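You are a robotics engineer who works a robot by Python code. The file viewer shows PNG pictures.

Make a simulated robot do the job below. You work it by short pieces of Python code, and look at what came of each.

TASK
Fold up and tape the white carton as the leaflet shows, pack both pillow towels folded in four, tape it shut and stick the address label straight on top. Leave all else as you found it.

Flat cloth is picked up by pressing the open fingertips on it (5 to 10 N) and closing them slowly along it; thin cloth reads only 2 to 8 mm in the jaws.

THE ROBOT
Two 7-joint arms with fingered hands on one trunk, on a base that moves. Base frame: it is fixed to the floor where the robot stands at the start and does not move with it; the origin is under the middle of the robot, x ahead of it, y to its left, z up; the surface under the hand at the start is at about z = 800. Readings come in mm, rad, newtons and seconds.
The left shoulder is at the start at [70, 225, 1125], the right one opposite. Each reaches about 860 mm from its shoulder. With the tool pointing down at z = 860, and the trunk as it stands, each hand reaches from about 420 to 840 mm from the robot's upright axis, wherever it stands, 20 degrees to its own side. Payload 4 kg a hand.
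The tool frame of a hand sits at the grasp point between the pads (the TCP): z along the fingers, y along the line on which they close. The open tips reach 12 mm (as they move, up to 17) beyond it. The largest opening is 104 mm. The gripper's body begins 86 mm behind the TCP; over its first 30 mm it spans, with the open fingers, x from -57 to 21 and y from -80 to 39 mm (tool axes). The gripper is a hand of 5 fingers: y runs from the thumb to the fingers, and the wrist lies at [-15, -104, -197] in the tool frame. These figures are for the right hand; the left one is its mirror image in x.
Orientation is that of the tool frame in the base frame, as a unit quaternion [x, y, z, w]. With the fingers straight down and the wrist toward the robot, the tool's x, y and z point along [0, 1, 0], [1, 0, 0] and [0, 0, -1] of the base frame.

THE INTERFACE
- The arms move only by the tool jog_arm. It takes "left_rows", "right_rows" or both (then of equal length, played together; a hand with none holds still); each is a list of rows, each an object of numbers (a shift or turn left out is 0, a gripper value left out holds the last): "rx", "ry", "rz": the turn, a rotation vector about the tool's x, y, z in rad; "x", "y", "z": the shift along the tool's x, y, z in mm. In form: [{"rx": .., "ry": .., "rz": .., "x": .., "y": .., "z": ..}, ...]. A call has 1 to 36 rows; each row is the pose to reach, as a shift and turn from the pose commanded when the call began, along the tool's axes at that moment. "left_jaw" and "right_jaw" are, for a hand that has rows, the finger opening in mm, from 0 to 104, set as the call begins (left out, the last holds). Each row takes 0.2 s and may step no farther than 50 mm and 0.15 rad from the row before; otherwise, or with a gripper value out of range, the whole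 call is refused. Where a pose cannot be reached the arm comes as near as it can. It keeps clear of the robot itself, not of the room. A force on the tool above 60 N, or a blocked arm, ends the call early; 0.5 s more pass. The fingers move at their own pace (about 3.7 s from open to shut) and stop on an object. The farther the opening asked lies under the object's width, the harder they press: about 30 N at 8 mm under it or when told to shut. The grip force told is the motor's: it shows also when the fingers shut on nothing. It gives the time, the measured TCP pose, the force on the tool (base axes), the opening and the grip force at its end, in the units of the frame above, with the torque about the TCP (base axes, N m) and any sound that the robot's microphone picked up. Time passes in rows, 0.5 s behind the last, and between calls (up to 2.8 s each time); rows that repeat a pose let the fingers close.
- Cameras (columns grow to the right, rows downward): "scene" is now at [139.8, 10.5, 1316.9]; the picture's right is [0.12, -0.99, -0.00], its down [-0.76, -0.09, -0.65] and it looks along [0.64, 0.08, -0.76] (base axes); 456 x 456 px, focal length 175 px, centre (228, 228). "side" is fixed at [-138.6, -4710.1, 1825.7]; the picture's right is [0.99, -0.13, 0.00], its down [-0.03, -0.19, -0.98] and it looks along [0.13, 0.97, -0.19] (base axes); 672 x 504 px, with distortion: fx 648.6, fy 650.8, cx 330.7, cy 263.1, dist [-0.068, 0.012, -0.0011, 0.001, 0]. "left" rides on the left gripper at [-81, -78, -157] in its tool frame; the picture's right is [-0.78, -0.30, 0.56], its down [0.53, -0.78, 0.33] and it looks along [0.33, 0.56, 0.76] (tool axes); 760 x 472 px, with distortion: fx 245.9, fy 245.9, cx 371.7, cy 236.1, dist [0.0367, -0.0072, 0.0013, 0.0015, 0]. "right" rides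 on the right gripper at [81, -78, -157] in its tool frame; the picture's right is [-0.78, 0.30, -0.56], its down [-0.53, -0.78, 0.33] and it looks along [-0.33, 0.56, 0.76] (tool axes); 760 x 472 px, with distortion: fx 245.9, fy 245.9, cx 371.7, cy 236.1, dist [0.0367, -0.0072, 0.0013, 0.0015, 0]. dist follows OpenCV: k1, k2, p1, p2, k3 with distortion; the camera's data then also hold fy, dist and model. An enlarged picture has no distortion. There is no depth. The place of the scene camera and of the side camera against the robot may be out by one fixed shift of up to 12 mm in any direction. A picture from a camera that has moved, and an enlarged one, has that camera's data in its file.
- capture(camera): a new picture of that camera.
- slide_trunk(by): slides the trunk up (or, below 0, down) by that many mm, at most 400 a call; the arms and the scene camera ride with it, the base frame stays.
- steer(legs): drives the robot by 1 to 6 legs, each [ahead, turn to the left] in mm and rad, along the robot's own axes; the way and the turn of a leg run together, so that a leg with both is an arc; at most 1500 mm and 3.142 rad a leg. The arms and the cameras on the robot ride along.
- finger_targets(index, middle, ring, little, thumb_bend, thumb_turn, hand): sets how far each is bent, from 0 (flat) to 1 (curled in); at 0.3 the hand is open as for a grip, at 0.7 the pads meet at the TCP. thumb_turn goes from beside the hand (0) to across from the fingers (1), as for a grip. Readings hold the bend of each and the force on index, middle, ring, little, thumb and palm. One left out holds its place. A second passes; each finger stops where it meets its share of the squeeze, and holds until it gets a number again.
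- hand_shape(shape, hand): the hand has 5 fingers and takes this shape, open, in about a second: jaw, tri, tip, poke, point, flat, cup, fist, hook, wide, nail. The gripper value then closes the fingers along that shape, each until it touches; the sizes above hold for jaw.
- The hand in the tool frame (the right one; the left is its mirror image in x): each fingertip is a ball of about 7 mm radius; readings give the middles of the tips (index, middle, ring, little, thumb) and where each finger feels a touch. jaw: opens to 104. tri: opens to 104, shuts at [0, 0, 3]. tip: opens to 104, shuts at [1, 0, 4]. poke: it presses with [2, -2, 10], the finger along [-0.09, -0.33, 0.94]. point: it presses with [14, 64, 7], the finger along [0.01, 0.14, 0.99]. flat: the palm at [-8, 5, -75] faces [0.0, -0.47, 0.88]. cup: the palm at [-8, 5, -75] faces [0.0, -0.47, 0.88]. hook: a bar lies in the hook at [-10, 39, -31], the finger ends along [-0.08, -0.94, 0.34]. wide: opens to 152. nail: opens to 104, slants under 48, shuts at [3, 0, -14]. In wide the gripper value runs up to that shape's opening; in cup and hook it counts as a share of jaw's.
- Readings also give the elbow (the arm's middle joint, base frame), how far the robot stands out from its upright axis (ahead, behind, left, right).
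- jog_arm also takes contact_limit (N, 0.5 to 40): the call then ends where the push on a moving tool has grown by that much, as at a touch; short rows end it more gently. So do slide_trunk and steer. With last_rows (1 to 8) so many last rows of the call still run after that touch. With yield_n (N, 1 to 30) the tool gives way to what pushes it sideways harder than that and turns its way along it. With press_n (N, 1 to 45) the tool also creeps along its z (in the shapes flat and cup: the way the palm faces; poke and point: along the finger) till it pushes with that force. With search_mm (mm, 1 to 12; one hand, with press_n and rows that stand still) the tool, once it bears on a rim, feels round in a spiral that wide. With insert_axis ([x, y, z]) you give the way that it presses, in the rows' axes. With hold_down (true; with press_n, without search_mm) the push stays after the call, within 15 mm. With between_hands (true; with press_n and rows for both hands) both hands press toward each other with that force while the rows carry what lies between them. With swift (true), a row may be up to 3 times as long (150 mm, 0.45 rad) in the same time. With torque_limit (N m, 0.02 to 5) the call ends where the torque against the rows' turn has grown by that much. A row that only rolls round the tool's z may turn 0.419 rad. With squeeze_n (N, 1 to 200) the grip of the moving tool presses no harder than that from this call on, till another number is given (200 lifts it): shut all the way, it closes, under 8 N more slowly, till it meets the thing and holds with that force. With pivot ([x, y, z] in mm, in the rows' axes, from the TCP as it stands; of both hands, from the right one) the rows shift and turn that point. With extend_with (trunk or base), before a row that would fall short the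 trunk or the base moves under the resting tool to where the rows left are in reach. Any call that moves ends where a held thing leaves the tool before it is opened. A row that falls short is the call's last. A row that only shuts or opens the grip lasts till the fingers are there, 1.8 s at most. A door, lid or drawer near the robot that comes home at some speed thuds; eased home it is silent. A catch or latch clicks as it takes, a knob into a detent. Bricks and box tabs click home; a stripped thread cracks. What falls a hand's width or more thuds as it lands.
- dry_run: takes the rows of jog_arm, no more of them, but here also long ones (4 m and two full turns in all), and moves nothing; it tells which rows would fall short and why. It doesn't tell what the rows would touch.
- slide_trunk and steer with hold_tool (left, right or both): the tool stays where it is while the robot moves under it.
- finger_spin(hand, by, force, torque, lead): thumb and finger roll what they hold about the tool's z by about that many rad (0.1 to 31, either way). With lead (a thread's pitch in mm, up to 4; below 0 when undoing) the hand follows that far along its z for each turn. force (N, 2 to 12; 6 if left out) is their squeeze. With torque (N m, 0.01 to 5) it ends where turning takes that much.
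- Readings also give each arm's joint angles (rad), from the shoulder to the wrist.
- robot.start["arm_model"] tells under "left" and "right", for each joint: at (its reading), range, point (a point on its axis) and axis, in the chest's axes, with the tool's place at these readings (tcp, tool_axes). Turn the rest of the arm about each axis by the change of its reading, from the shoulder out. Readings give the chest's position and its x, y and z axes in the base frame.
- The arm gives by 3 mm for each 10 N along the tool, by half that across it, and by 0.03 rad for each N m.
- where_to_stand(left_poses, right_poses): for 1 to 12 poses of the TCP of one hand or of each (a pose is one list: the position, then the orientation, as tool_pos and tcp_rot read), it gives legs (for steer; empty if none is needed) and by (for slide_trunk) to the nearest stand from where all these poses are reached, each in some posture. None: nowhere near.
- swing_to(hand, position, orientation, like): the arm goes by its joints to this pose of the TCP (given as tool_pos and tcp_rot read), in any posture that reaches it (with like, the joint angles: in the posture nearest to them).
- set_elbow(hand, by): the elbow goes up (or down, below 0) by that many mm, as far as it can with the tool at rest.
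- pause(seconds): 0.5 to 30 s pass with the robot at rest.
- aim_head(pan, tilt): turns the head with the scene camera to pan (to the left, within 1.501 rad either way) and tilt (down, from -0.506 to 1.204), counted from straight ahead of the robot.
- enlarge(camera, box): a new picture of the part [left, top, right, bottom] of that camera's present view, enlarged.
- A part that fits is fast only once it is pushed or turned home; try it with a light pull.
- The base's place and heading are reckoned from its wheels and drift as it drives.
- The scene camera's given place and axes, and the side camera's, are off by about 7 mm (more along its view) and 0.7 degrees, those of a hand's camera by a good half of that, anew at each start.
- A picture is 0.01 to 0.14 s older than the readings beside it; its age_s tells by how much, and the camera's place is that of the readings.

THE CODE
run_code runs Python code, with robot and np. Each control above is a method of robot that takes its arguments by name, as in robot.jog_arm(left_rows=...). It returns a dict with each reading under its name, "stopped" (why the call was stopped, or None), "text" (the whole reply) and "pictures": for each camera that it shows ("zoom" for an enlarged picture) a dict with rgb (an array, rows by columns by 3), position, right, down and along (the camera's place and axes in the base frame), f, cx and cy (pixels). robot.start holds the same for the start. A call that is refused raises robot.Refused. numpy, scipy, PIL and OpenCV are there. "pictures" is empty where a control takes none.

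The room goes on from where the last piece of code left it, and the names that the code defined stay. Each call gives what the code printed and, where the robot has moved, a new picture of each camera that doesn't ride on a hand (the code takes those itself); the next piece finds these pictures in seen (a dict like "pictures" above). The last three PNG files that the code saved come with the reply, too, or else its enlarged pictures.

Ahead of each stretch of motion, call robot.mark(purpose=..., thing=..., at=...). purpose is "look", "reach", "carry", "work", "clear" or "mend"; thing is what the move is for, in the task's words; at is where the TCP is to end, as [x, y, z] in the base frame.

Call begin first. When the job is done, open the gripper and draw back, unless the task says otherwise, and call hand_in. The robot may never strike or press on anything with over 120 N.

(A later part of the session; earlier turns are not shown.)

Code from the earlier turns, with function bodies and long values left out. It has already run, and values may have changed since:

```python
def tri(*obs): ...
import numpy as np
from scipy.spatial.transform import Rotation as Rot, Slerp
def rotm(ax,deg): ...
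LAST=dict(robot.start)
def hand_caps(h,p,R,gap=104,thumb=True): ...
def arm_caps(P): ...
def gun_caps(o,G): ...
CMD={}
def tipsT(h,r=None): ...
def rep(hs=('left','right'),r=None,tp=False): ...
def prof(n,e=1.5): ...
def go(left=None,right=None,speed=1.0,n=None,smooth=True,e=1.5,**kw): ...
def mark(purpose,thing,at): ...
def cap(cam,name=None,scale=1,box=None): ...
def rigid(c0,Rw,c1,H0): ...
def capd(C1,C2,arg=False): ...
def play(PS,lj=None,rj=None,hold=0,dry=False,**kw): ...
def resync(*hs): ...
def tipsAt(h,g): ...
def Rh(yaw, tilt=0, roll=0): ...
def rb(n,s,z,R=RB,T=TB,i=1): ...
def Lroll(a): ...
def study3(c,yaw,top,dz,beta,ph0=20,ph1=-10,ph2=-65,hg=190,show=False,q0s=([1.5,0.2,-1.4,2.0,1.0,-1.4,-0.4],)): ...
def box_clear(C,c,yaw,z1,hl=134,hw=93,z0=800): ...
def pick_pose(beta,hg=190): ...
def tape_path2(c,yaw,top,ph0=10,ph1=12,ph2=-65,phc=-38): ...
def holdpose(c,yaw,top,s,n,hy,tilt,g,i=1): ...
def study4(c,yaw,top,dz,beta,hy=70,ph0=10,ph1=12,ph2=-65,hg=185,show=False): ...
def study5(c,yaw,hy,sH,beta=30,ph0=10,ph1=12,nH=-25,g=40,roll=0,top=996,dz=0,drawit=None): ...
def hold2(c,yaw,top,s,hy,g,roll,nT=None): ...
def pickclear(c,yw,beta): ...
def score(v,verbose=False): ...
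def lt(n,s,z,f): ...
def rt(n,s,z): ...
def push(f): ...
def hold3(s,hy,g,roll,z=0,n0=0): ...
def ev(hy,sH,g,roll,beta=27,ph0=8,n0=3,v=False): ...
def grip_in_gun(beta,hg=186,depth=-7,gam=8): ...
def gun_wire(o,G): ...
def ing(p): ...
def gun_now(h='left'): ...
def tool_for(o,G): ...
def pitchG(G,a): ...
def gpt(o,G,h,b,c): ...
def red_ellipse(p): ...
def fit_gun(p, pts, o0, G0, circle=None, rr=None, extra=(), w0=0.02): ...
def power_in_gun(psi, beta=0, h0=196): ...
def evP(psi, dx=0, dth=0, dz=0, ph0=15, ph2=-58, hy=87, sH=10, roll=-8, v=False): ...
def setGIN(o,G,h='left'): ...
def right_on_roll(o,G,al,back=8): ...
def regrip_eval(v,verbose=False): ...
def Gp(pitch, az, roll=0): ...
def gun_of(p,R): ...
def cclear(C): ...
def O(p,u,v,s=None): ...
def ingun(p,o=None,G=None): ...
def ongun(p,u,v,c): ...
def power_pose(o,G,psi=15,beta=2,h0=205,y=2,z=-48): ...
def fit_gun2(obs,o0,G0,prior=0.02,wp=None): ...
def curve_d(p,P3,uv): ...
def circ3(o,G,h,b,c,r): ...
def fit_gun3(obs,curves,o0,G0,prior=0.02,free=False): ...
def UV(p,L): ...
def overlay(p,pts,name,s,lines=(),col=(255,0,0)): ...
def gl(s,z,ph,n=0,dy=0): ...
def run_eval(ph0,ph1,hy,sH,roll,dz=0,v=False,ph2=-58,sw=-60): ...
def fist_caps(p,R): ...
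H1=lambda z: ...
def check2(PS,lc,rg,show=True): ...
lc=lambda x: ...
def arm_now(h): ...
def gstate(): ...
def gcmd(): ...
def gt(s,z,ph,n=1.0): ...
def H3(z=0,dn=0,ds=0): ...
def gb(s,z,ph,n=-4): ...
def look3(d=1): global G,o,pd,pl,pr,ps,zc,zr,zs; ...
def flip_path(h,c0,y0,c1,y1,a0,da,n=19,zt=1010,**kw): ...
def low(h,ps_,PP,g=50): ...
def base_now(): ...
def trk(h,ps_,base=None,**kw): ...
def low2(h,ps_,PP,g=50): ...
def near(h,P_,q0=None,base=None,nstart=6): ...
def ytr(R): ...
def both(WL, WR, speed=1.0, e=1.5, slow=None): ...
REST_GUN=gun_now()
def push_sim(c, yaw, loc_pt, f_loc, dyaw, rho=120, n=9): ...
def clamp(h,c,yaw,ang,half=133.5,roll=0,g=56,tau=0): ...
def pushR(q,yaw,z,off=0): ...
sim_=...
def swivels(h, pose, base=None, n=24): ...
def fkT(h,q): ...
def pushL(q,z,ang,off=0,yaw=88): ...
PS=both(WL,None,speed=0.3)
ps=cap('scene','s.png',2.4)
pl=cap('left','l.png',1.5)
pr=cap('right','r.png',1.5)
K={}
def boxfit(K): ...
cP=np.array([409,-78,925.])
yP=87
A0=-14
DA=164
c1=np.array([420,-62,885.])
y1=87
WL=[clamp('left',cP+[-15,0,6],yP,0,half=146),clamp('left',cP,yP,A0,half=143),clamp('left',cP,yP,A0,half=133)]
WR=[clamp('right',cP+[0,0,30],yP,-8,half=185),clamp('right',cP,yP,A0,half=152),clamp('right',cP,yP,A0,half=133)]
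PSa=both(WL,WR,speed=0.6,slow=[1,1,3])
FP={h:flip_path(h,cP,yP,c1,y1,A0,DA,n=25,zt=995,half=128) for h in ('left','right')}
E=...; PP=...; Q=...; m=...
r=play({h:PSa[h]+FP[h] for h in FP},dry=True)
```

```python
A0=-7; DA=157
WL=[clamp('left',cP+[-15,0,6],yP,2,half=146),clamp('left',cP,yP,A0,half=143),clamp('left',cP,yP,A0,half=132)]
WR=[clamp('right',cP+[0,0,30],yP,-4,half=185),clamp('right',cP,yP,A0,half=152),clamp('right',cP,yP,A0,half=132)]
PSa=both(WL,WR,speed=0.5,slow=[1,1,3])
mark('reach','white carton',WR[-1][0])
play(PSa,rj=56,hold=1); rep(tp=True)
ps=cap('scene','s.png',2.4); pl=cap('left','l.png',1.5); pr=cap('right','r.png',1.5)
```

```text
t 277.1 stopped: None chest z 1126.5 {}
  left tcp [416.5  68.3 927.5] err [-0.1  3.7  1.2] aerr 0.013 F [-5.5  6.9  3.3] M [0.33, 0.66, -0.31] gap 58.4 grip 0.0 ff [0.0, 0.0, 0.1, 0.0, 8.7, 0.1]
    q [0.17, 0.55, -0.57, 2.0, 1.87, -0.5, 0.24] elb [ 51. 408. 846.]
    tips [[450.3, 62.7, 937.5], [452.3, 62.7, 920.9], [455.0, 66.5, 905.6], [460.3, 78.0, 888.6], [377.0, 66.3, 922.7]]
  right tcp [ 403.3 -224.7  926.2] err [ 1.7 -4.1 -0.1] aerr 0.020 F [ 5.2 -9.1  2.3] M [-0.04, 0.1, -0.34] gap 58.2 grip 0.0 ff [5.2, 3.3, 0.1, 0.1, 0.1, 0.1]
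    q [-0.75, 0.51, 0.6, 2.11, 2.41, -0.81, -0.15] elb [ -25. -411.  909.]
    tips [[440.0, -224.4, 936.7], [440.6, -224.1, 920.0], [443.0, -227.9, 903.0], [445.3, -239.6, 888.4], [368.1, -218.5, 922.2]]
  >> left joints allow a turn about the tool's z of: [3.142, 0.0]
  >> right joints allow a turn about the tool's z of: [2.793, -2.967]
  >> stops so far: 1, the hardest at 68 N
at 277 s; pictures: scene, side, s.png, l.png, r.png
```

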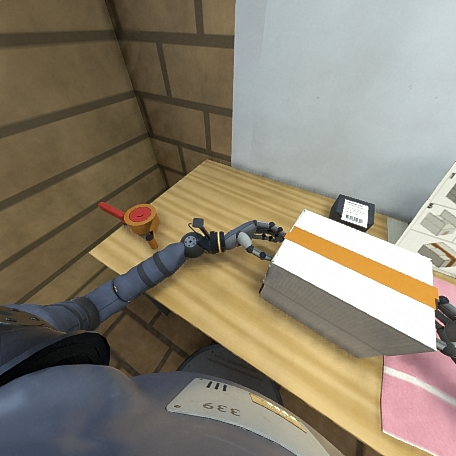

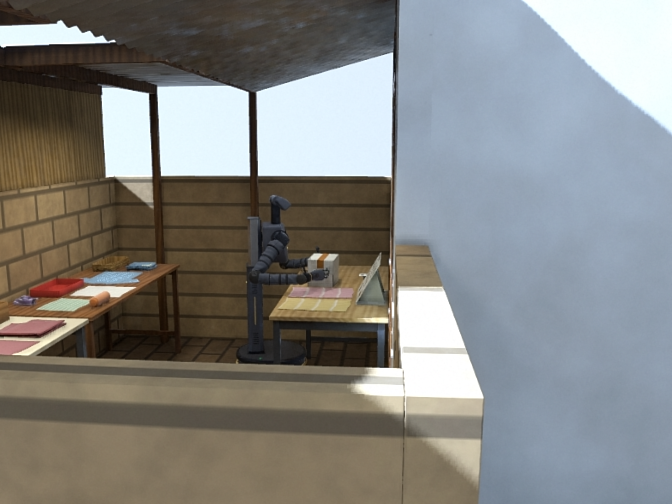

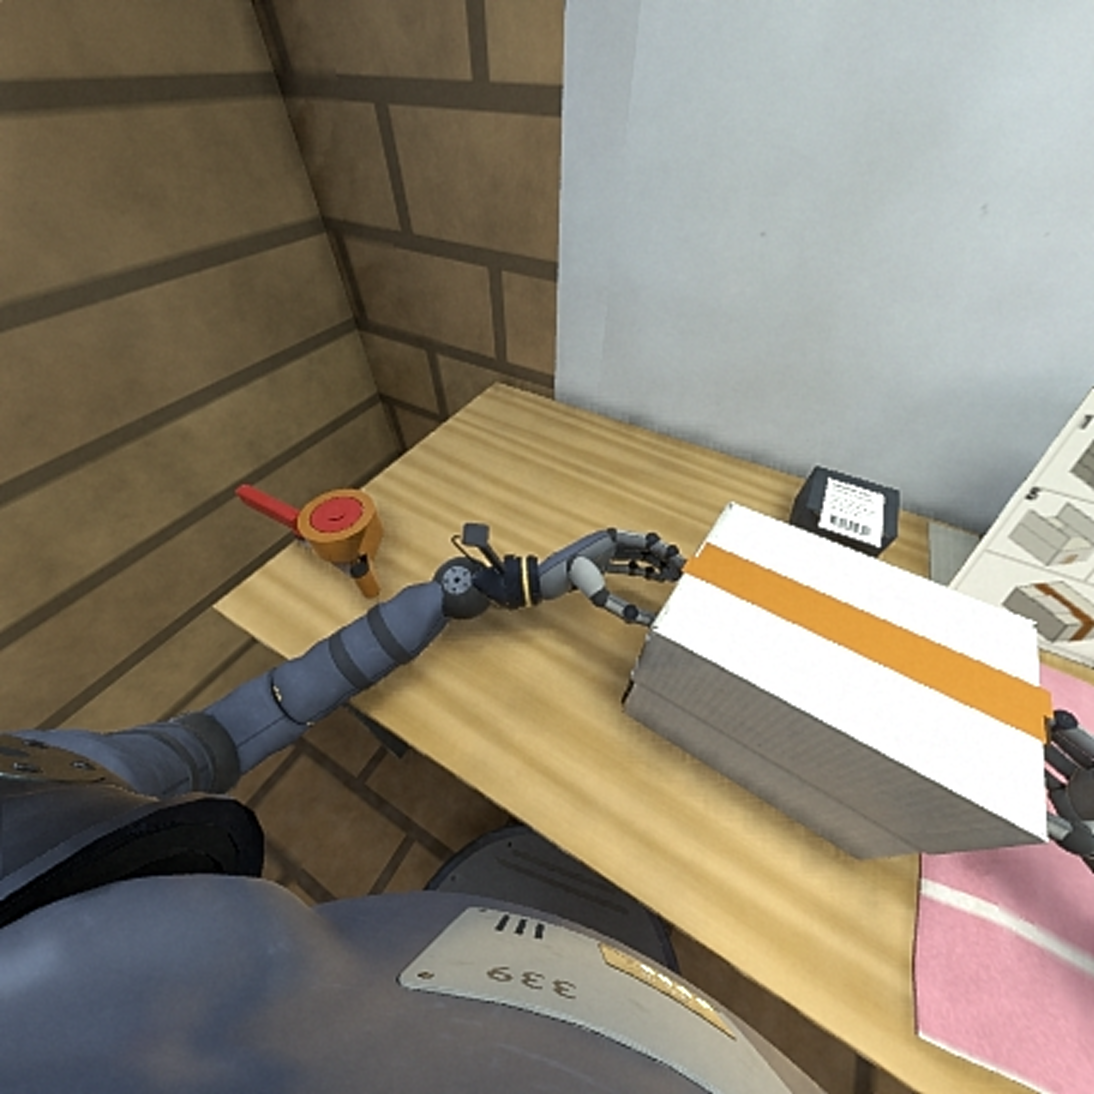

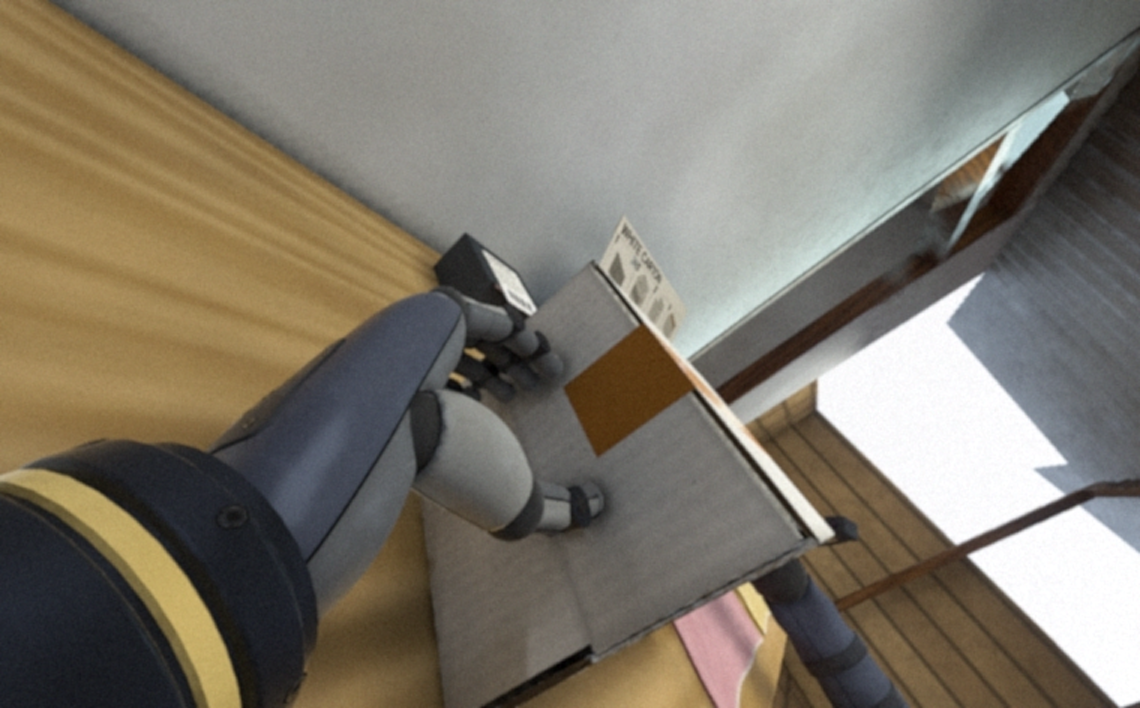

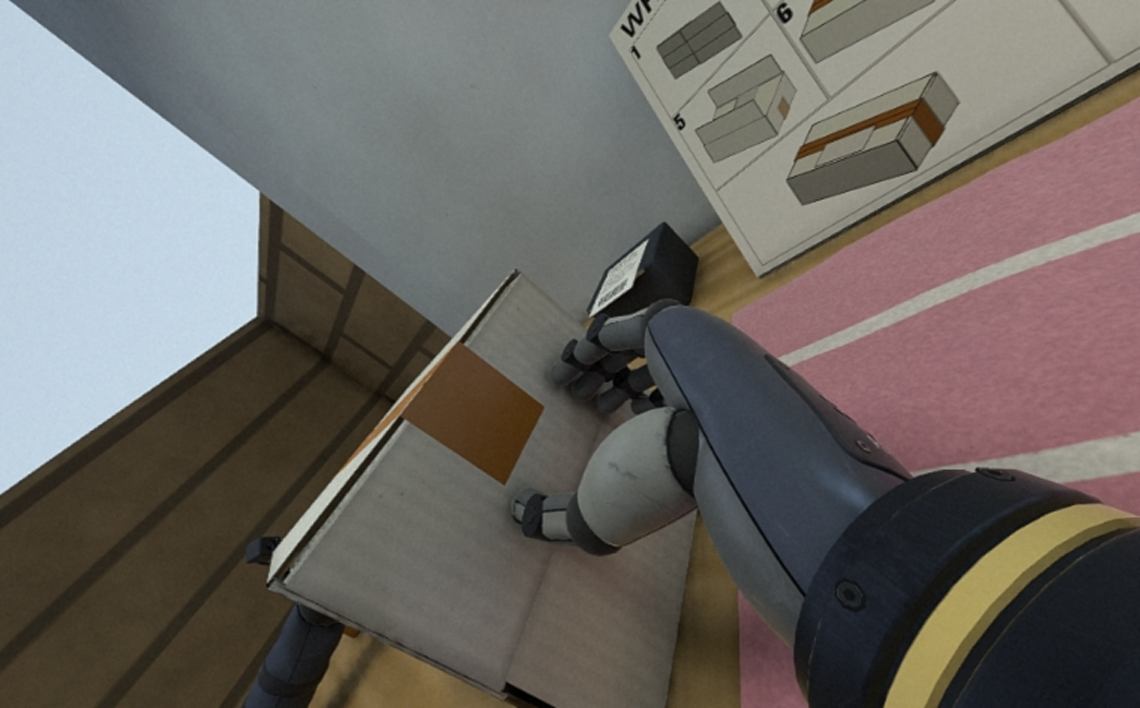

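```python
cP=np.array([408.5,-79,926.]); yP=83; fP=rotm('z',yP-90)@[1,0,0]
CL={'left':clamp('left',cP-10*fP,yP,A0,half=128.2,tau=1),'right':clamp('right',cP+10*fP,yP,A0,half=128.2,tau=1)}
for h in CL: print((CL[h][0]-CMD[h][0]).round(1))
mark('reach','white carton',CL['right'][0])
go(left=[CL['left']],right=[CL['right']],n=3,hold=1); rep(tp=True)
```

```text
[-0.9 -4.4  1. ]
[0.  2.4 1. ]
t 278.4 stopped: None chest z 1126.5 {}
  left tcp [417.8  66.6 927.8] err [2.1 6.5 0.5] aerr 0.005 F [-3.1 10.9 -0.7] M [-0.25, 0.25, 0.21] gap 52.5 grip 0.0 ff [4.1, 2.0, 0.0, 0.0, 6.8, 0.0]
    q [0.21, 0.53, -0.56, 1.95, 1.93, -0.6, 0.2] elb [ 64. 404. 846.]
    tips [[451.0, 58.4, 937.8], [453.6, 59.2, 921.5], [456.1, 62.1, 906.0], [462.3, 73.2, 889.0], [387.4, 68.4, 923.5]]
  right tcp [ 402.4 -223.7  926.4] err [ 0.8 -5.6 -0.9] aerr 0.013 F [  4.2 -13.8   1.4] M [-0.27, -0.13, 0.19] gap 56.0 grip 0.1 ff [1.8, 5.3, 0.1, 0.0, 5.7, 0.0]
    q [-0.77, 0.48, 0.6, 2.14, 2.39, -0.76, -0.15] elb [ -35. -405.  910.]
    tips [[436.3, -224.6, 935.7], [438.7, -224.6, 919.6], [441.9, -228.9, 903.2], [443.7, -240.8, 888.8], [367.5, -216.0, 922.3]]
  >> left joints allow a turn about the tool's z of: [2.967, -3.316]
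  >> right joints allow a turn about the tool's z of: [2.793, -3.142]
  >> stops so far: 1, the hardest at 68 N
at 278 s; pictures: scene, side
```

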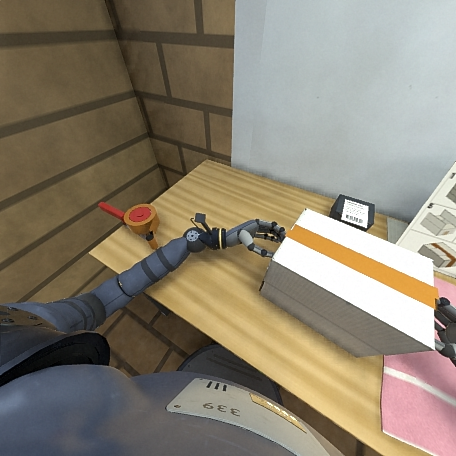

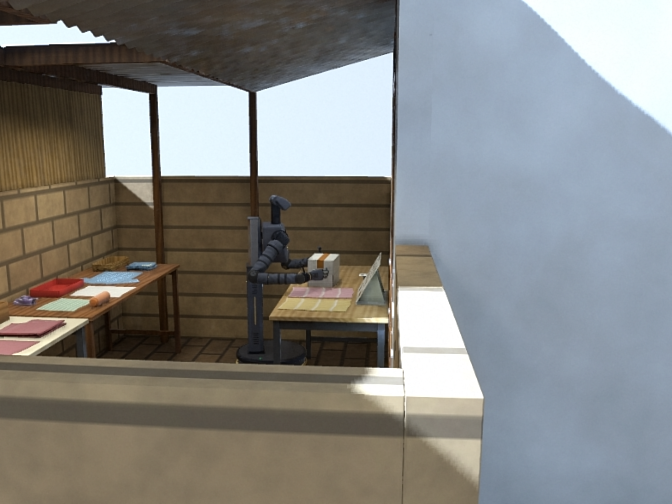

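```python
H0={h:CMD[h] for h in ('left','right')}; aP=rotm('z',yP)@[1,0,0]
def flipH(th,c,dy):
    Rw=rotm('z',dy)@Rot.from_rotvec(aP*np.radians(th)).as_matrix(); return rigid(cP,Rw,c,H0)
KF=[(0,[408.5,-79,944],0),(14,[411,-77,972],0.5),(40,[415,-73,988],1.5),(75,[419,-68,980],2.5),(110,[422,-65,955],3.5),(140,[422,-62,930],4),(157,[422,-62,912],4)]
from scipy.interpolate import PchipInterpolator as PC
kt=np.r_[0,np.cumsum([1.6]+[max(1.3,(b[0]-a[0])/7.5) for a,b in zip(KF[:-1],KF[1:])])]
kv=np.array([[0,*cP,0]]+[[k[0],*k[1],k[2]] for k in KF],float)
n=27; tt=prof(n,2)*kt[-1]; V=PC(kt,kv)(np.clip(tt,0,kt[-1]))
Hs=[flipH(v[0],v[1:4],v[4]) for v in V]; PS={h:[x[h] for x in Hs] for h in H0}
print([round(v[3]-800+min(-92*np.sin(np.radians(v[0]))+k*np.cos(np.radians(v[0])) for k in (-126,70))) for v in V], np.diff(V[:,0]).max())
for h in PS:
    Q,E,PP,m=near(h,PS[h],LAST[h+'_joint angles']); print(h,E.max().round(1),round(m,2),low2(h,PS[h],PP,56),Q[-1].round(2).tolist())
r=play(PS,dry=True)
if 'every row' in r['text']:
    mark('carry','white carton',PS['right'][-1][0])
    play(PS); rep(tp=True)
    ps=cap('scene','s.png',2.4); pl=cap('left','l.png',1.5); pr=cap('right','r.png',1.5)
```

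```text
[2, 9, 20, 26, 27, 28, 30, 31, 33, 35, 39, 44, 51, 60, 69, 78, 67, 55, 45, 36, 29, 24, 19, 16, 13, 12, 12] 8.142185469387757
left 0.0 0.35 (24, 0, 24) [1.12, 0.48, -1.3, 1.31, 2.44, -1.6, 2.65]
right 0.1 0.16 (47, 26, 2) [-0.04, 1.33, -0.23, 1.75, 2.54, -1.58, 2.48]
dry 27 rows: every row is in reach
t 284.3 stopped: None chest z 1128.0 {}
  left tcp [439.2  83.1 914.3] err [ 0.4  6.9 -0.4] aerr 0.014 F [-2.  11.9 -0.2] M [0.27, 0.14, -0.29] gap 52.1 grip 0.5 ff [8.1, 3.3, 0.0, 0.0, 2.7, 0.0]
    q [1.0, 0.43, -1.06, 1.3, 2.27, -1.72, 2.74] elb [254. 409. 970.]
    tips [[413.8, 81.4, 892.9], [404.2, 81.5, 907.3], [395.3, 85.8, 919.5], [385.0, 98.1, 933.5], [467.7, 78.1, 930.6]]
  right tcp [ 404.7 -205.8  905.3] err [-1.1 -5.6 -1.6] aerr 0.005 F [  4.  -15.3   1. ] M [0.03, 0.33, 0.25] gap 54.9 grip 0.0 ff [0.0, 7.6, 0.1, 0.1, 6.3, 0.0]
    q [-1.02, 1.72, 0.45, 1.74, 2.84, -1.43, 2.14] elb [ 240. -511. 1142.]
    tips [[377.6, -201.0, 883.5], [369.1, -200.1, 897.4], [359.0, -203.3, 910.9], [349.7, -214.3, 923.0], [436.0, -204.6, 922.4]]
  >> left joints allow a turn about the tool's z of: [5.76, -0.524]
  >> right joints allow a turn about the tool's z of: [0.0, -5.76]
  >> stops so far: 1, the hardest at 68 N
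at 284 s; pictures: scene, side, s.png, l.png, r.png
```

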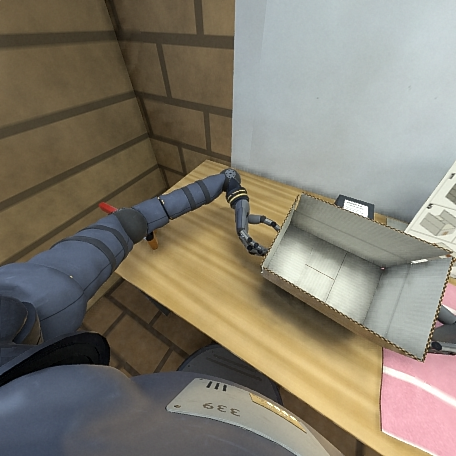

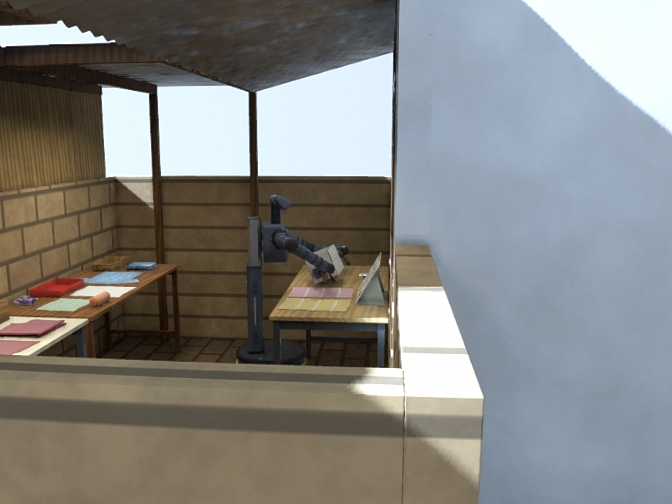

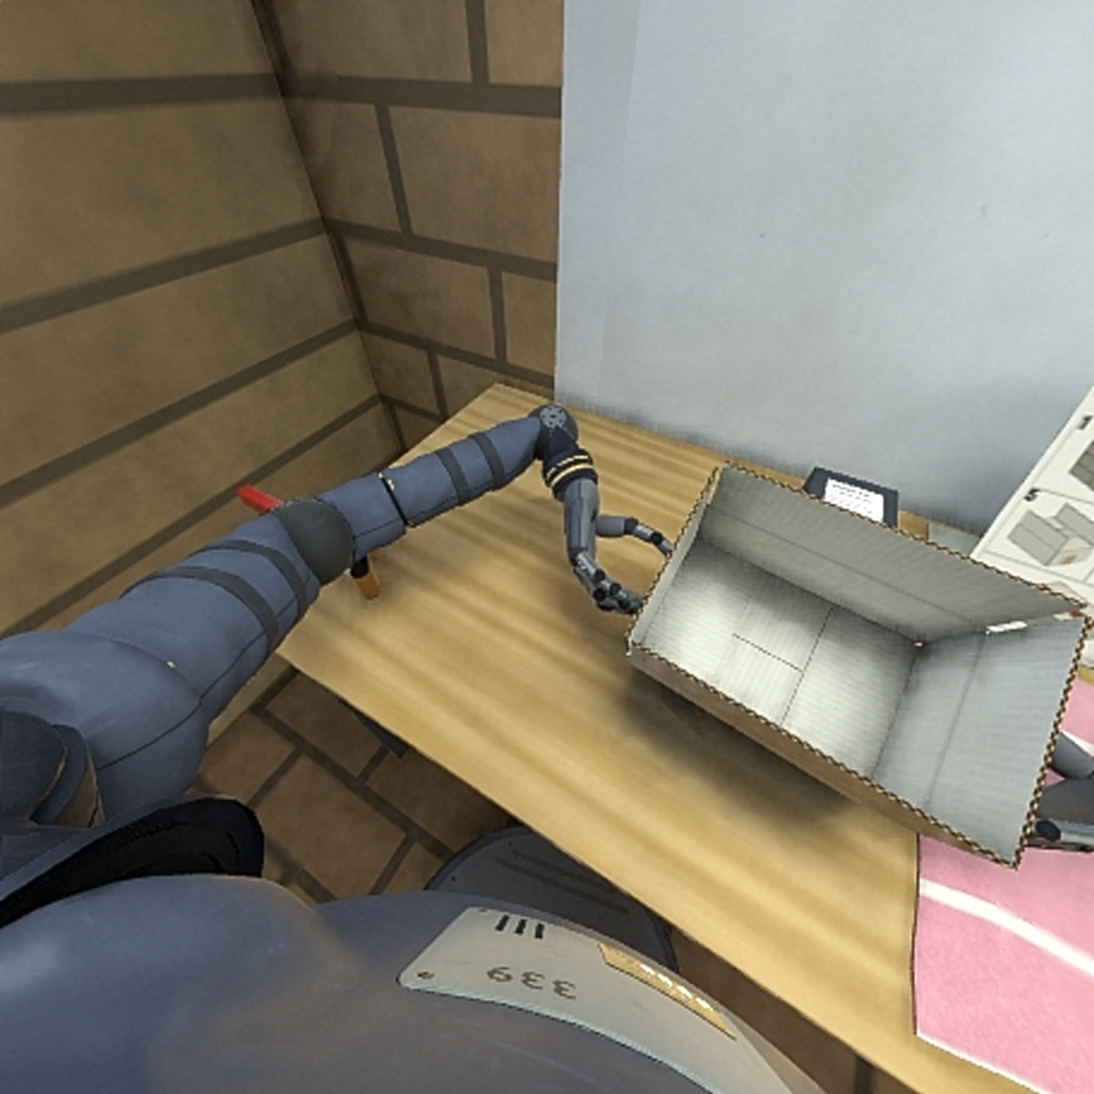

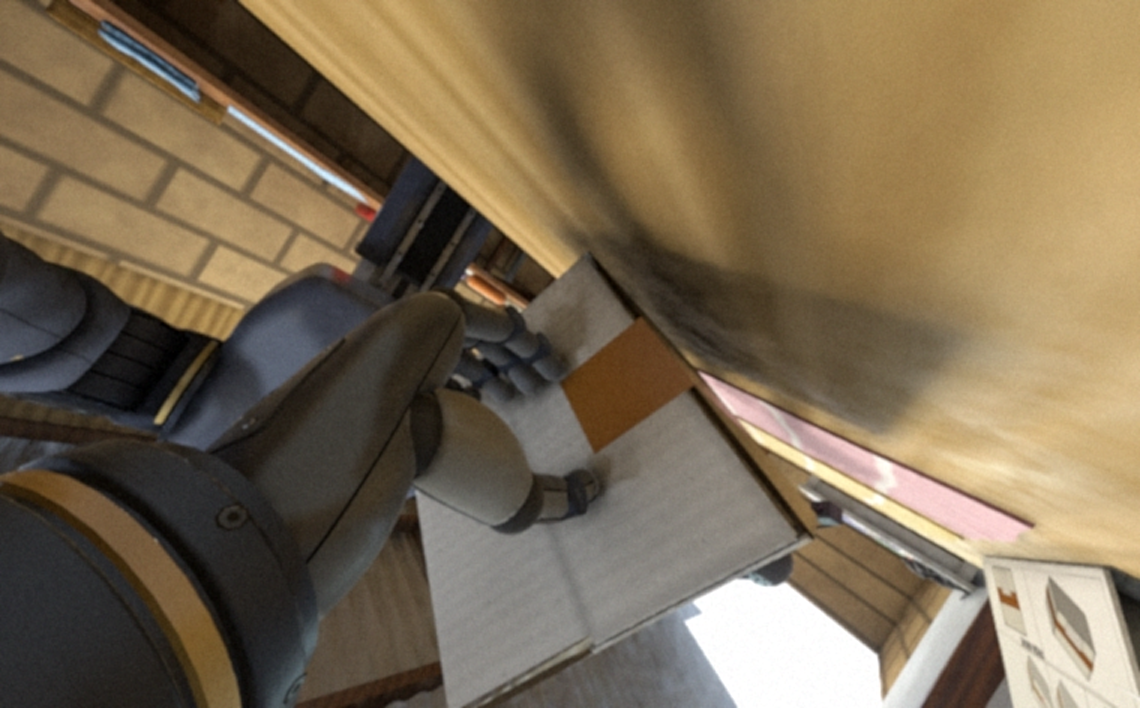

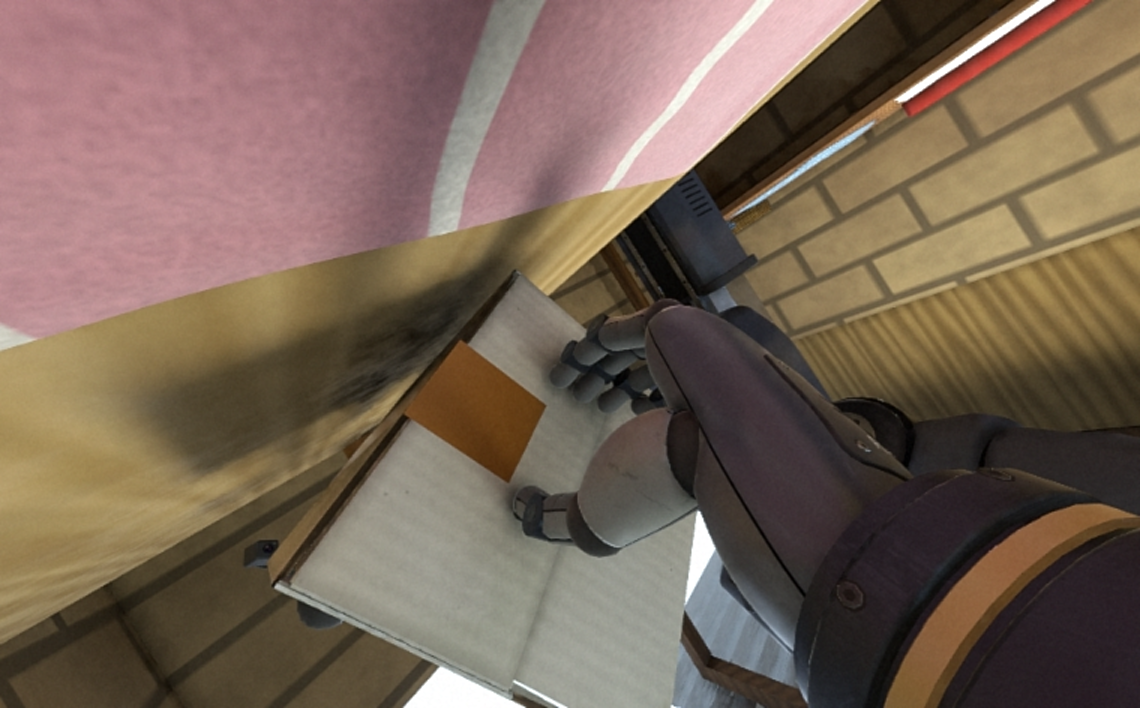

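```python
a2=rotm('z',87)@[1,0,0]; f2=rotm('z',-3)@[1,0,0]
def eased(c,open_):
    H=flipH(157,c,4); return (H['left'][0]+a2*open_,H['left'][1]),(H['right'][0]-a2*open_,H['right'][1])
cE=np.array([398,-58,901.]); edge=cE-57.3*f2; edge[2]=800
W=[eased(cE,0)]
for t,op in ((17,2.5),(11,3.5),(5,3.8),(0,3.8)):
    tr=np.radians(t); W.append(eased(edge+f2*(92*np.cos(tr)-70*np.sin(tr))+[0,0,92*np.sin(tr)+71.5*np.cos(tr)],op))
PS=both([w[0] for w in W],[w[1] for w in W],speed=0.22); print(len(PS['left']))
mark('carry','white carton',W[-1][1][0])
play(PS); rep(tp=True)
ps=cap('scene','s.png',2.4); pl=cap('left','l.png',1.5); pr=cap('right','r.png',1.5)
```

```text
10
t 286.4 stopped: None chest z 1125.1 {}
  left tcp [442.3  85.2 884. ] err [-7.3  3.   9.8] aerr 0.010 F [-1.5  2.2  1.3] M [0.18, 0.04, -0.25] gap 53.9 grip 0.0 ff [0.0, 2.9, 0.1, 0.1, 1.6, 0.0]
    q [0.97, 0.41, -1.07, 1.23, 2.25, -1.74, 2.66] elb [252. 402. 957.]
    tips [[414.0, 83.3, 861.4], [408.4, 84.1, 876.8], [398.4, 88.1, 889.2], [388.2, 100.5, 903.0], [472.3, 80.3, 901.7]]
  right tcp [ 401.3 -203.7  881.1] err [-15.   -1.8  14.7] aerr 0.002 F [ 3.8 -4.8  0.6] M [-0.33, 0.36, 0.36] gap 54.6 grip 17.1 ff [4.1, 0.2, 0.0, 0.1, 0.4, 0.0]
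    q [-1.15, 1.75, 0.5, 1.73, 2.86, -1.4, 2.07] elb [ 250. -507. 1137.]
    tips [[374.5, -198.0, 858.9], [365.7, -197.8, 873.2], [355.6, -201.0, 886.7], [346.3, -212.0, 898.8], [430.6, -203.1, 898.3]]
  >> right hand out of reach, approached as far as the arm can: row 8 (row 8: joint 1, 5 at its end (1 is at the shoulder); short by 10.0 mm and 0.0 rad)
  >> left joints allow a turn about the tool's z of: [5.411, -0.698]
  >> right joints allow a turn about the tool's z of: [0.0, -5.585]
  >> stops so far: 1, the hardest at 68 N
at 286 s; pictures: scene, side, s.png, l.png, r.png
```

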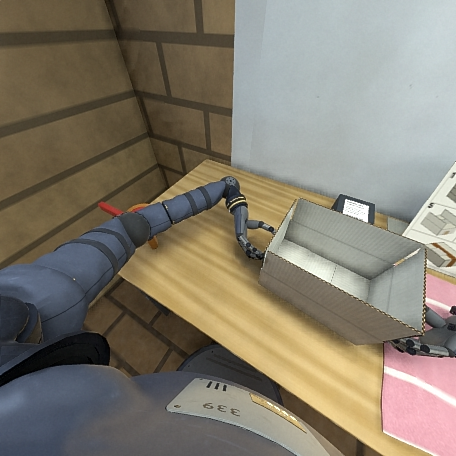

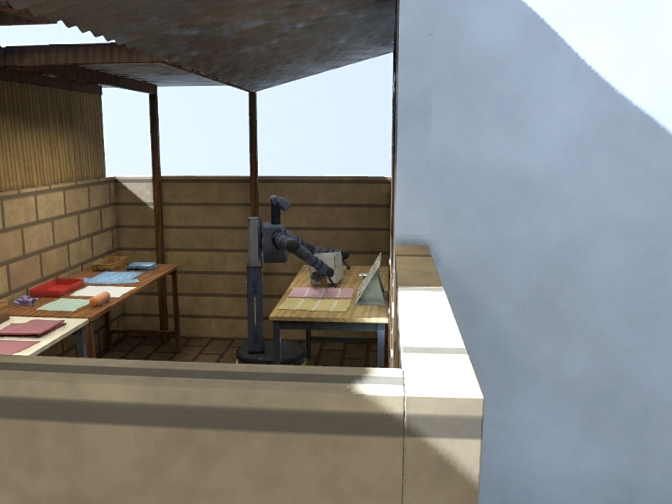

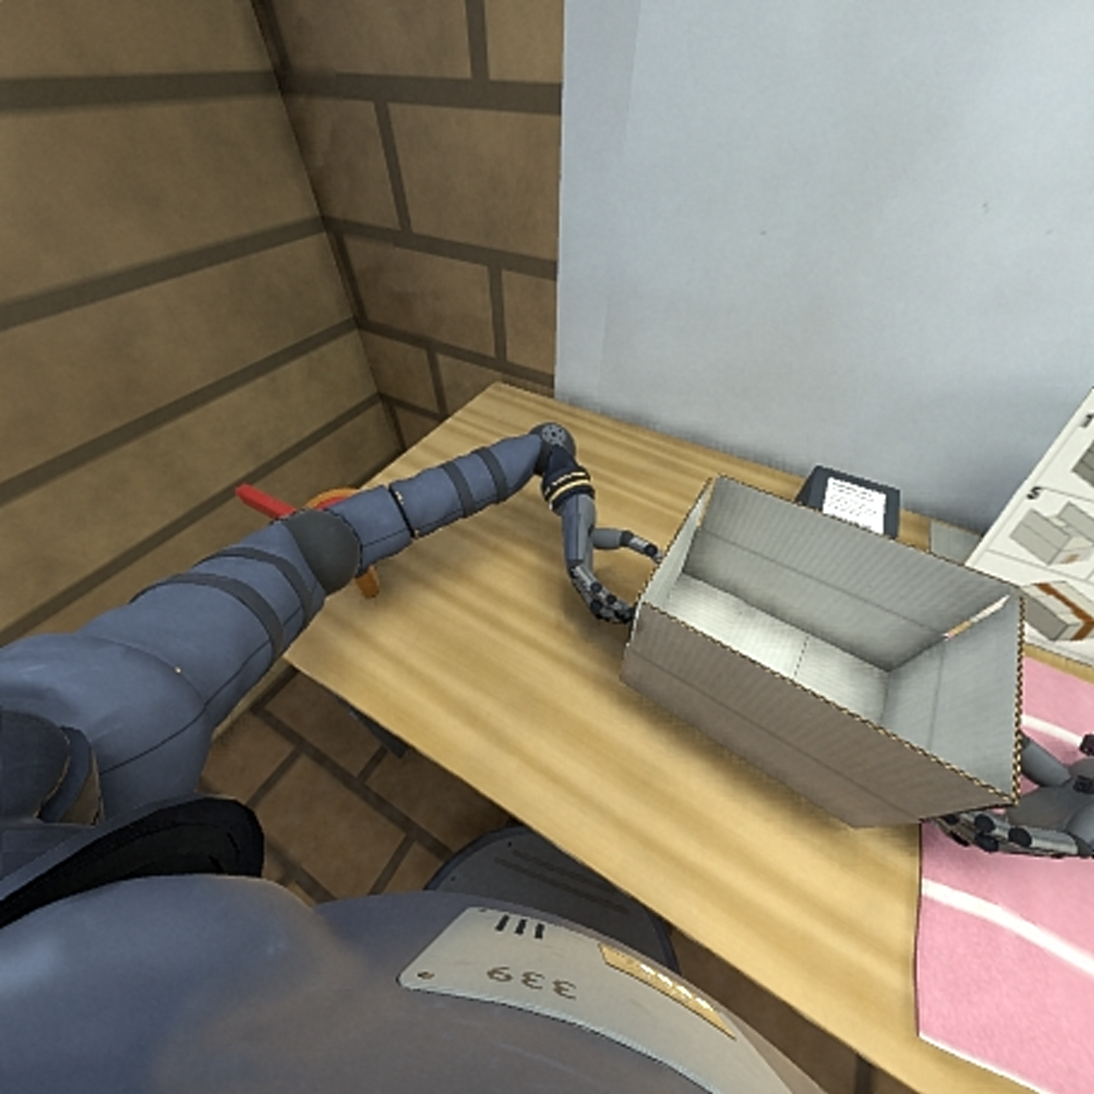

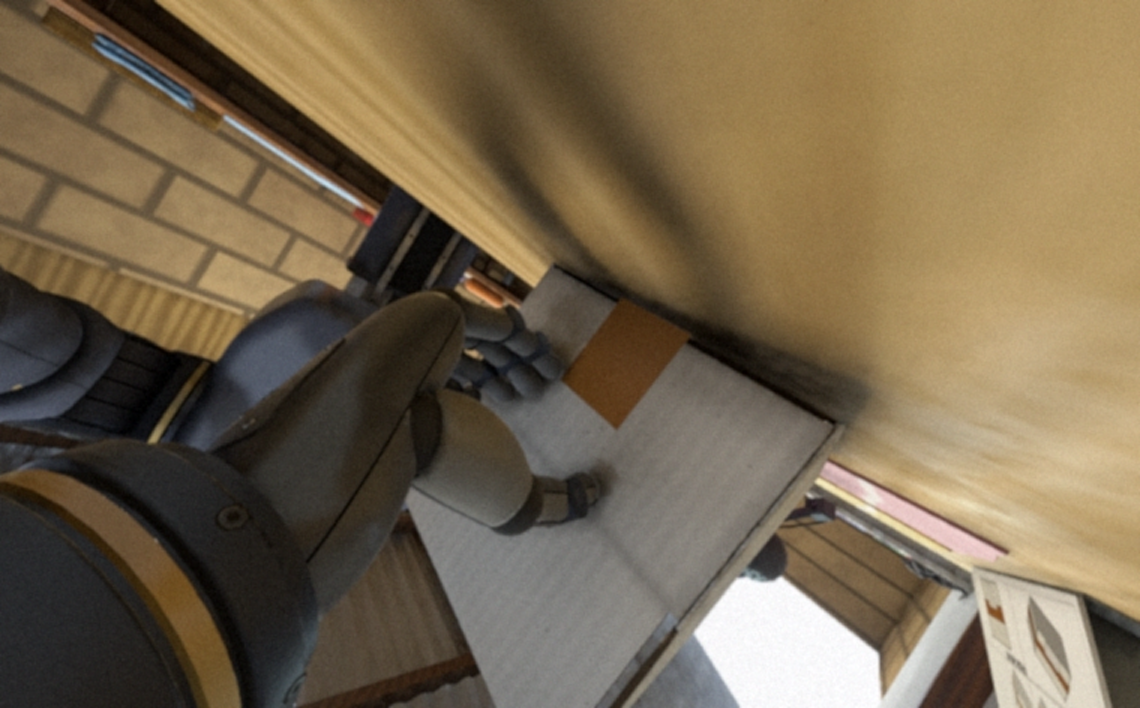

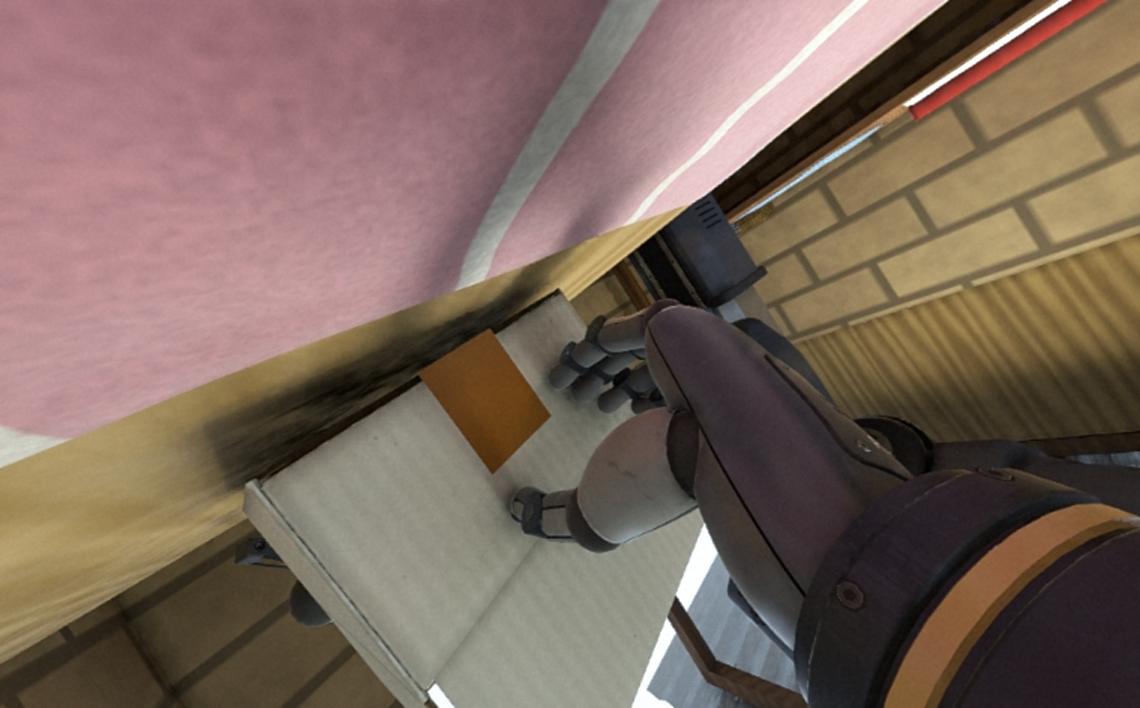

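```python
TW={'pink':dict(FL=(631,-237),FR=(639,-516),NL=(209,-241),NR=(214,-523)),'yel':dict(FL=(637,-588),FR=(619,-868),NL=(214,-556),NR=(198,-834))}
def tframe(T):
    P={k:np.array(v,float) for k,v in T.items()}; c=np.mean(list(P.values()),0); e=(P['FL']+P['FR']-P['NL']-P['NR'])/2
    return c,np.degrees(np.arctan2(e[1],e[0])),np.linalg.norm(e),np.linalg.norm((P['FL']+P['NL']-P['FR']-P['NR'])/2)
def tp(T,a,b,z):
    c,y,L,Wd=tframe(T); return np.r_[c,0]+rotm('z',y)@[a,b,0]+[0,0,z]
QN=np.array([0.6,0.9,-0.7,1.6,1.7,-1.0,0.4])
for bu,dz in ((-170,0),(-120,0),(-120,-60),(-80,0),(-80,60)):
    for nm,T in TW.items():
        c,y,L,Wd=tframe(T); hd=np.degrees(np.arctan2(c[1]+540,c[0]-bu))*0.9
        s=''
        for h,sg in (('left',1),('right',-1)):
            P_=[(tp(T,a,sg*113,z),Rh(y,0)) for a,z in ((180,815),(130,900),(0,980),(-130,900),(-180,815))]
            Q,E,PP,m=trk(h,P_,(bu,-540,hd,dz),q0=QN); s+=' %s e%.0f m%.2f J4 %.2f..%.2f J6 %.2f..%.2f'%(h,E.max(),m,Q[:,3].min(),Q[:,3].max(),Q[:,5].min(),Q[:,5].max())
        print(bu,dz,nm,round(hd),s)
```

```text
-170 0 pink 14  left e319 m0.03 J4 0.06..0.06 J6 -1.65..-0.88 right e0 m0.13 J4 0.77..2.23 J6 -1.87..-1.10
-170 0 yel -15  left e0 m0.17 J4 0.73..2.25 J6 -1.84..-1.07 right e43 m0.24 J4 0.60..2.27 J6 -1.32..-0.84
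-120 0 pink 15  left e0 m0.14 J4 0.64..2.38 J6 -1.47..-0.92 right e0 m0.12 J4 1.15..2.33 J6 -1.88..-1.27
-120 0 yel -16  left e0 m0.14 J4 1.12..2.36 J6 -1.87..-1.24 right e0 m0.10 J4 0.74..2.41 J6 -1.51..-0.95
-120 -60 pink 15  left e0 m0.07 J4 0.73..2.44 J6 -1.55..-1.04 right e0 m0.12 J4 1.21..2.40 J6 -1.78..-1.37
-120 -60 yel -16  left e0 m0.09 J4 1.18..2.43 J6 -1.86..-1.34 right e0 m0.04 J4 0.82..2.48 J6 -1.58..-1.07
-80 0 pink 16  left e1 m0.03 J4 0.97..2.48 J6 -1.52..-1.01 right e0 m0.11 J4 1.38..2.40 J6 -1.88..-1.37
-80 0 yel -17  left e0 m0.08 J4 1.36..2.43 J6 -1.88..-1.34 right e11 m0.03 J4 1.03..2.48 J6 -1.55..-1.04
-80 60 pink 16  left e0 m0.14 J4 0.85..2.37 J6 -1.43..-0.89 right e0 m0.06 J4 1.29..2.36 J6 -1.94..-1.26
-80 60 yel -17  left e0 m0.06 J4 1.27..2.38 J6 -1.94..-1.23 right e0 m0.11 J4 0.92..2.40 J6 -1.47..-0.92
at 286 s; pictures: none, as the robot has not moved
```

```python
resync()
def pushR(q,z,yaw,ang=105,tau=25,off=0):
    p,R=clamp('right',[0,0,0],yaw,ang,tau=tau); return np.array([q[0],q[1],z])-rotm('z',yaw)@[off,0,0]-R@tipsAt('right',56)[0],R
simR=push_sim([432,-60],87,(-68,-140),(-0.12,1),-30,n=6)
for c,y,q in simR: print(c.round(),round(y),q.round())
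pL,RL_=CMD['left']; pR,RR_=CMD['right']
TRV={'left':(np.array([400,290,1060.]),Rh(5,20)),'right':None}
Rm=Slerp([0,1],Rot.from_matrix([RL_,TRV['left'][1]]))([.3]).as_matrix()
WL=[(pL+a2*4,RL_),(pL+a2*30+[0,0,8],RL_),(pL+a2*120+[-10,0,70],Rm[0]),TRV['left']]
WR=[(pR-a2*4,RR_),(pR-a2*14+[0,0,3],RR_),pushR(simR[0][2],868,87,130,12,18),pushR(simR[0][2],868,87,105,25,14)]
PS=both(WL,WR,slow=[8,1.5,1,1]); print(len(PS['left']))
for h in PS:
    Q,E,PP,m=near(h,PS[h],LAST[h+'_joint angles']); print(h,E.max().round(1),round(m,2),low2(h,PS[h],PP,56),Q[-1].round(2).tolist(),PP[-1][3].round())
    print([round(box_clear(hand_caps(h,*x,56)+arm_caps(P),[432,-60],87,992,133,92)) for x,P in zip(PS[h],PP)])
r=play(PS,dry=True)
```

```text
[432. -60.] 87 [ 357. -196.]
[432. -42.] 81 [ 343. -170.]
[433. -24.] 75 [ 331. -142.]
[437.  -7.] 69 [ 323. -113.]
[442.  10.] 63 [318. -83.]
[449.  27.] 57 [316. -53.]
25
left 10.6 0.03 (24, 0, 2) [1.83, 1.21, -1.45, 2.48, 1.03, -1.34, 1.22] [  86.  557. 1163.]
[4, 22, 43, 57, 69, 79, 88, 96, 103, 109, 116, 123, 131, 139, 147, 155, 163, 171, 179, 186, 192, 198, 203, 208, 209]
right 5.1 0.03 (21, 0, 2) [-0.63, 0.65, 0.62, 1.96, 2.19, -1.58, 1.91] [  25. -438.  908.]
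[3, 12, 16, 18, 18, 19, 19, 19, 18, 18, 18, 18, 18, 17, 17, 17, 17, 16, 16, 16, 16, 15, 15, 14, 14]
dry 25 rows: every row is in reach
at 286 s; pictures: scene, side
```

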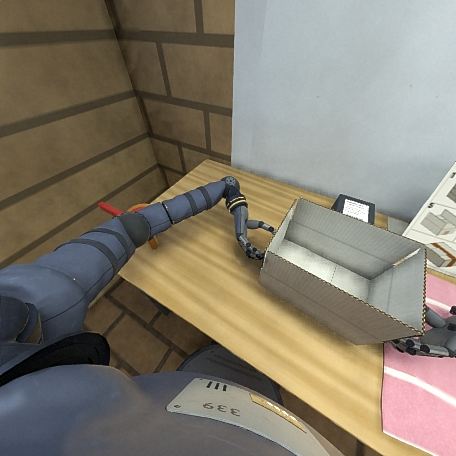

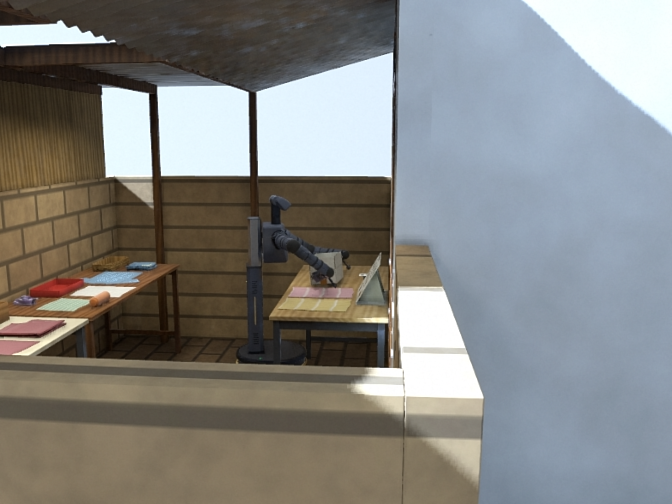

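```python
TRV['left']=(np.array([470,290,1025.]),Rh(8,12))
Rm=Slerp([0,1],Rot.from_matrix([RL_,TRV['left'][1]]))([.3]).as_matrix()
WL=[(pL+a2*4,RL_),(pL+a2*30+[0,0,8],RL_),(pL+a2*120+[0,0,60],Rm[0]),TRV['left']]
PS=both(WL,WR,slow=[8,1.5,1,1]); print(len(PS['left']))
r=play(PS,dry=True)
if 'every row' in r['text']:
    mark('clear','white carton',WL[-1][0])
    play(PS); rep(tp=True)
    ps=cap('scene','s.png',2.4); pl=cap('left','l.png',1.5); pr=cap('right','r.png',1.5)
```

```text
24
dry 24 rows: every row is in reach
t 287.1 stopped: stopped in row 2 (right hand): the held thing left the tool; the commanded pose is now the measured one chest z 1125.2 {}
  left tcp [442.7  85.9 884.3] err [ 0.3 -0.   0.3] aerr 0.003 F [-0.8 -2.3  0.8] M [0.23, 0.16, -0.54] gap 57.6 grip 0.2 ff [0.0, 0.4, 0.0, 0.0, 0.0, 0.0]
    q [0.97, 0.41, -1.07, 1.23, 2.25, -1.74, 2.66] elb [252. 402. 957.]
    tips [[414.4, 83.9, 861.7], [403.9, 83.1, 874.3], [398.8, 88.6, 889.5], [388.5, 101.0, 903.3], [473.5, 81.2, 902.6]]
  right tcp [ 401.8 -203.9  882.4] err [ 0.5 -0.   1.3] aerr 0.003 F [ 4.7 -0.2  1.1] M [-0.09, 0.51, 0.32] gap 56.0 grip 0.0 ff [0.0, 0.0, 0.0, 0.1, 0.0, 0.0]
    q [-1.14, 1.75, 0.5, 1.72, 2.86, -1.4, 2.07] elb [ 250. -507. 1137.]
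    tips [[372.1, -198.2, 858.7], [366.2, -198.1, 874.5], [356.1, -201.4, 888.0], [346.8, -212.4, 900.0], [433.2, -202.5, 899.8]]
  >> left joints allow a turn about the tool's z of: [5.411, -0.698]
  >> right joints allow a turn about the tool's z of: [0.0, -5.585]
  >> stops so far: 1, the hardest at 68 N
  >> stopped in row 2 (right hand): the held thing left the tool; the commanded pose is now the measured one
at 287 s; pictures: scene, side, s.png, l.png, r.png
```

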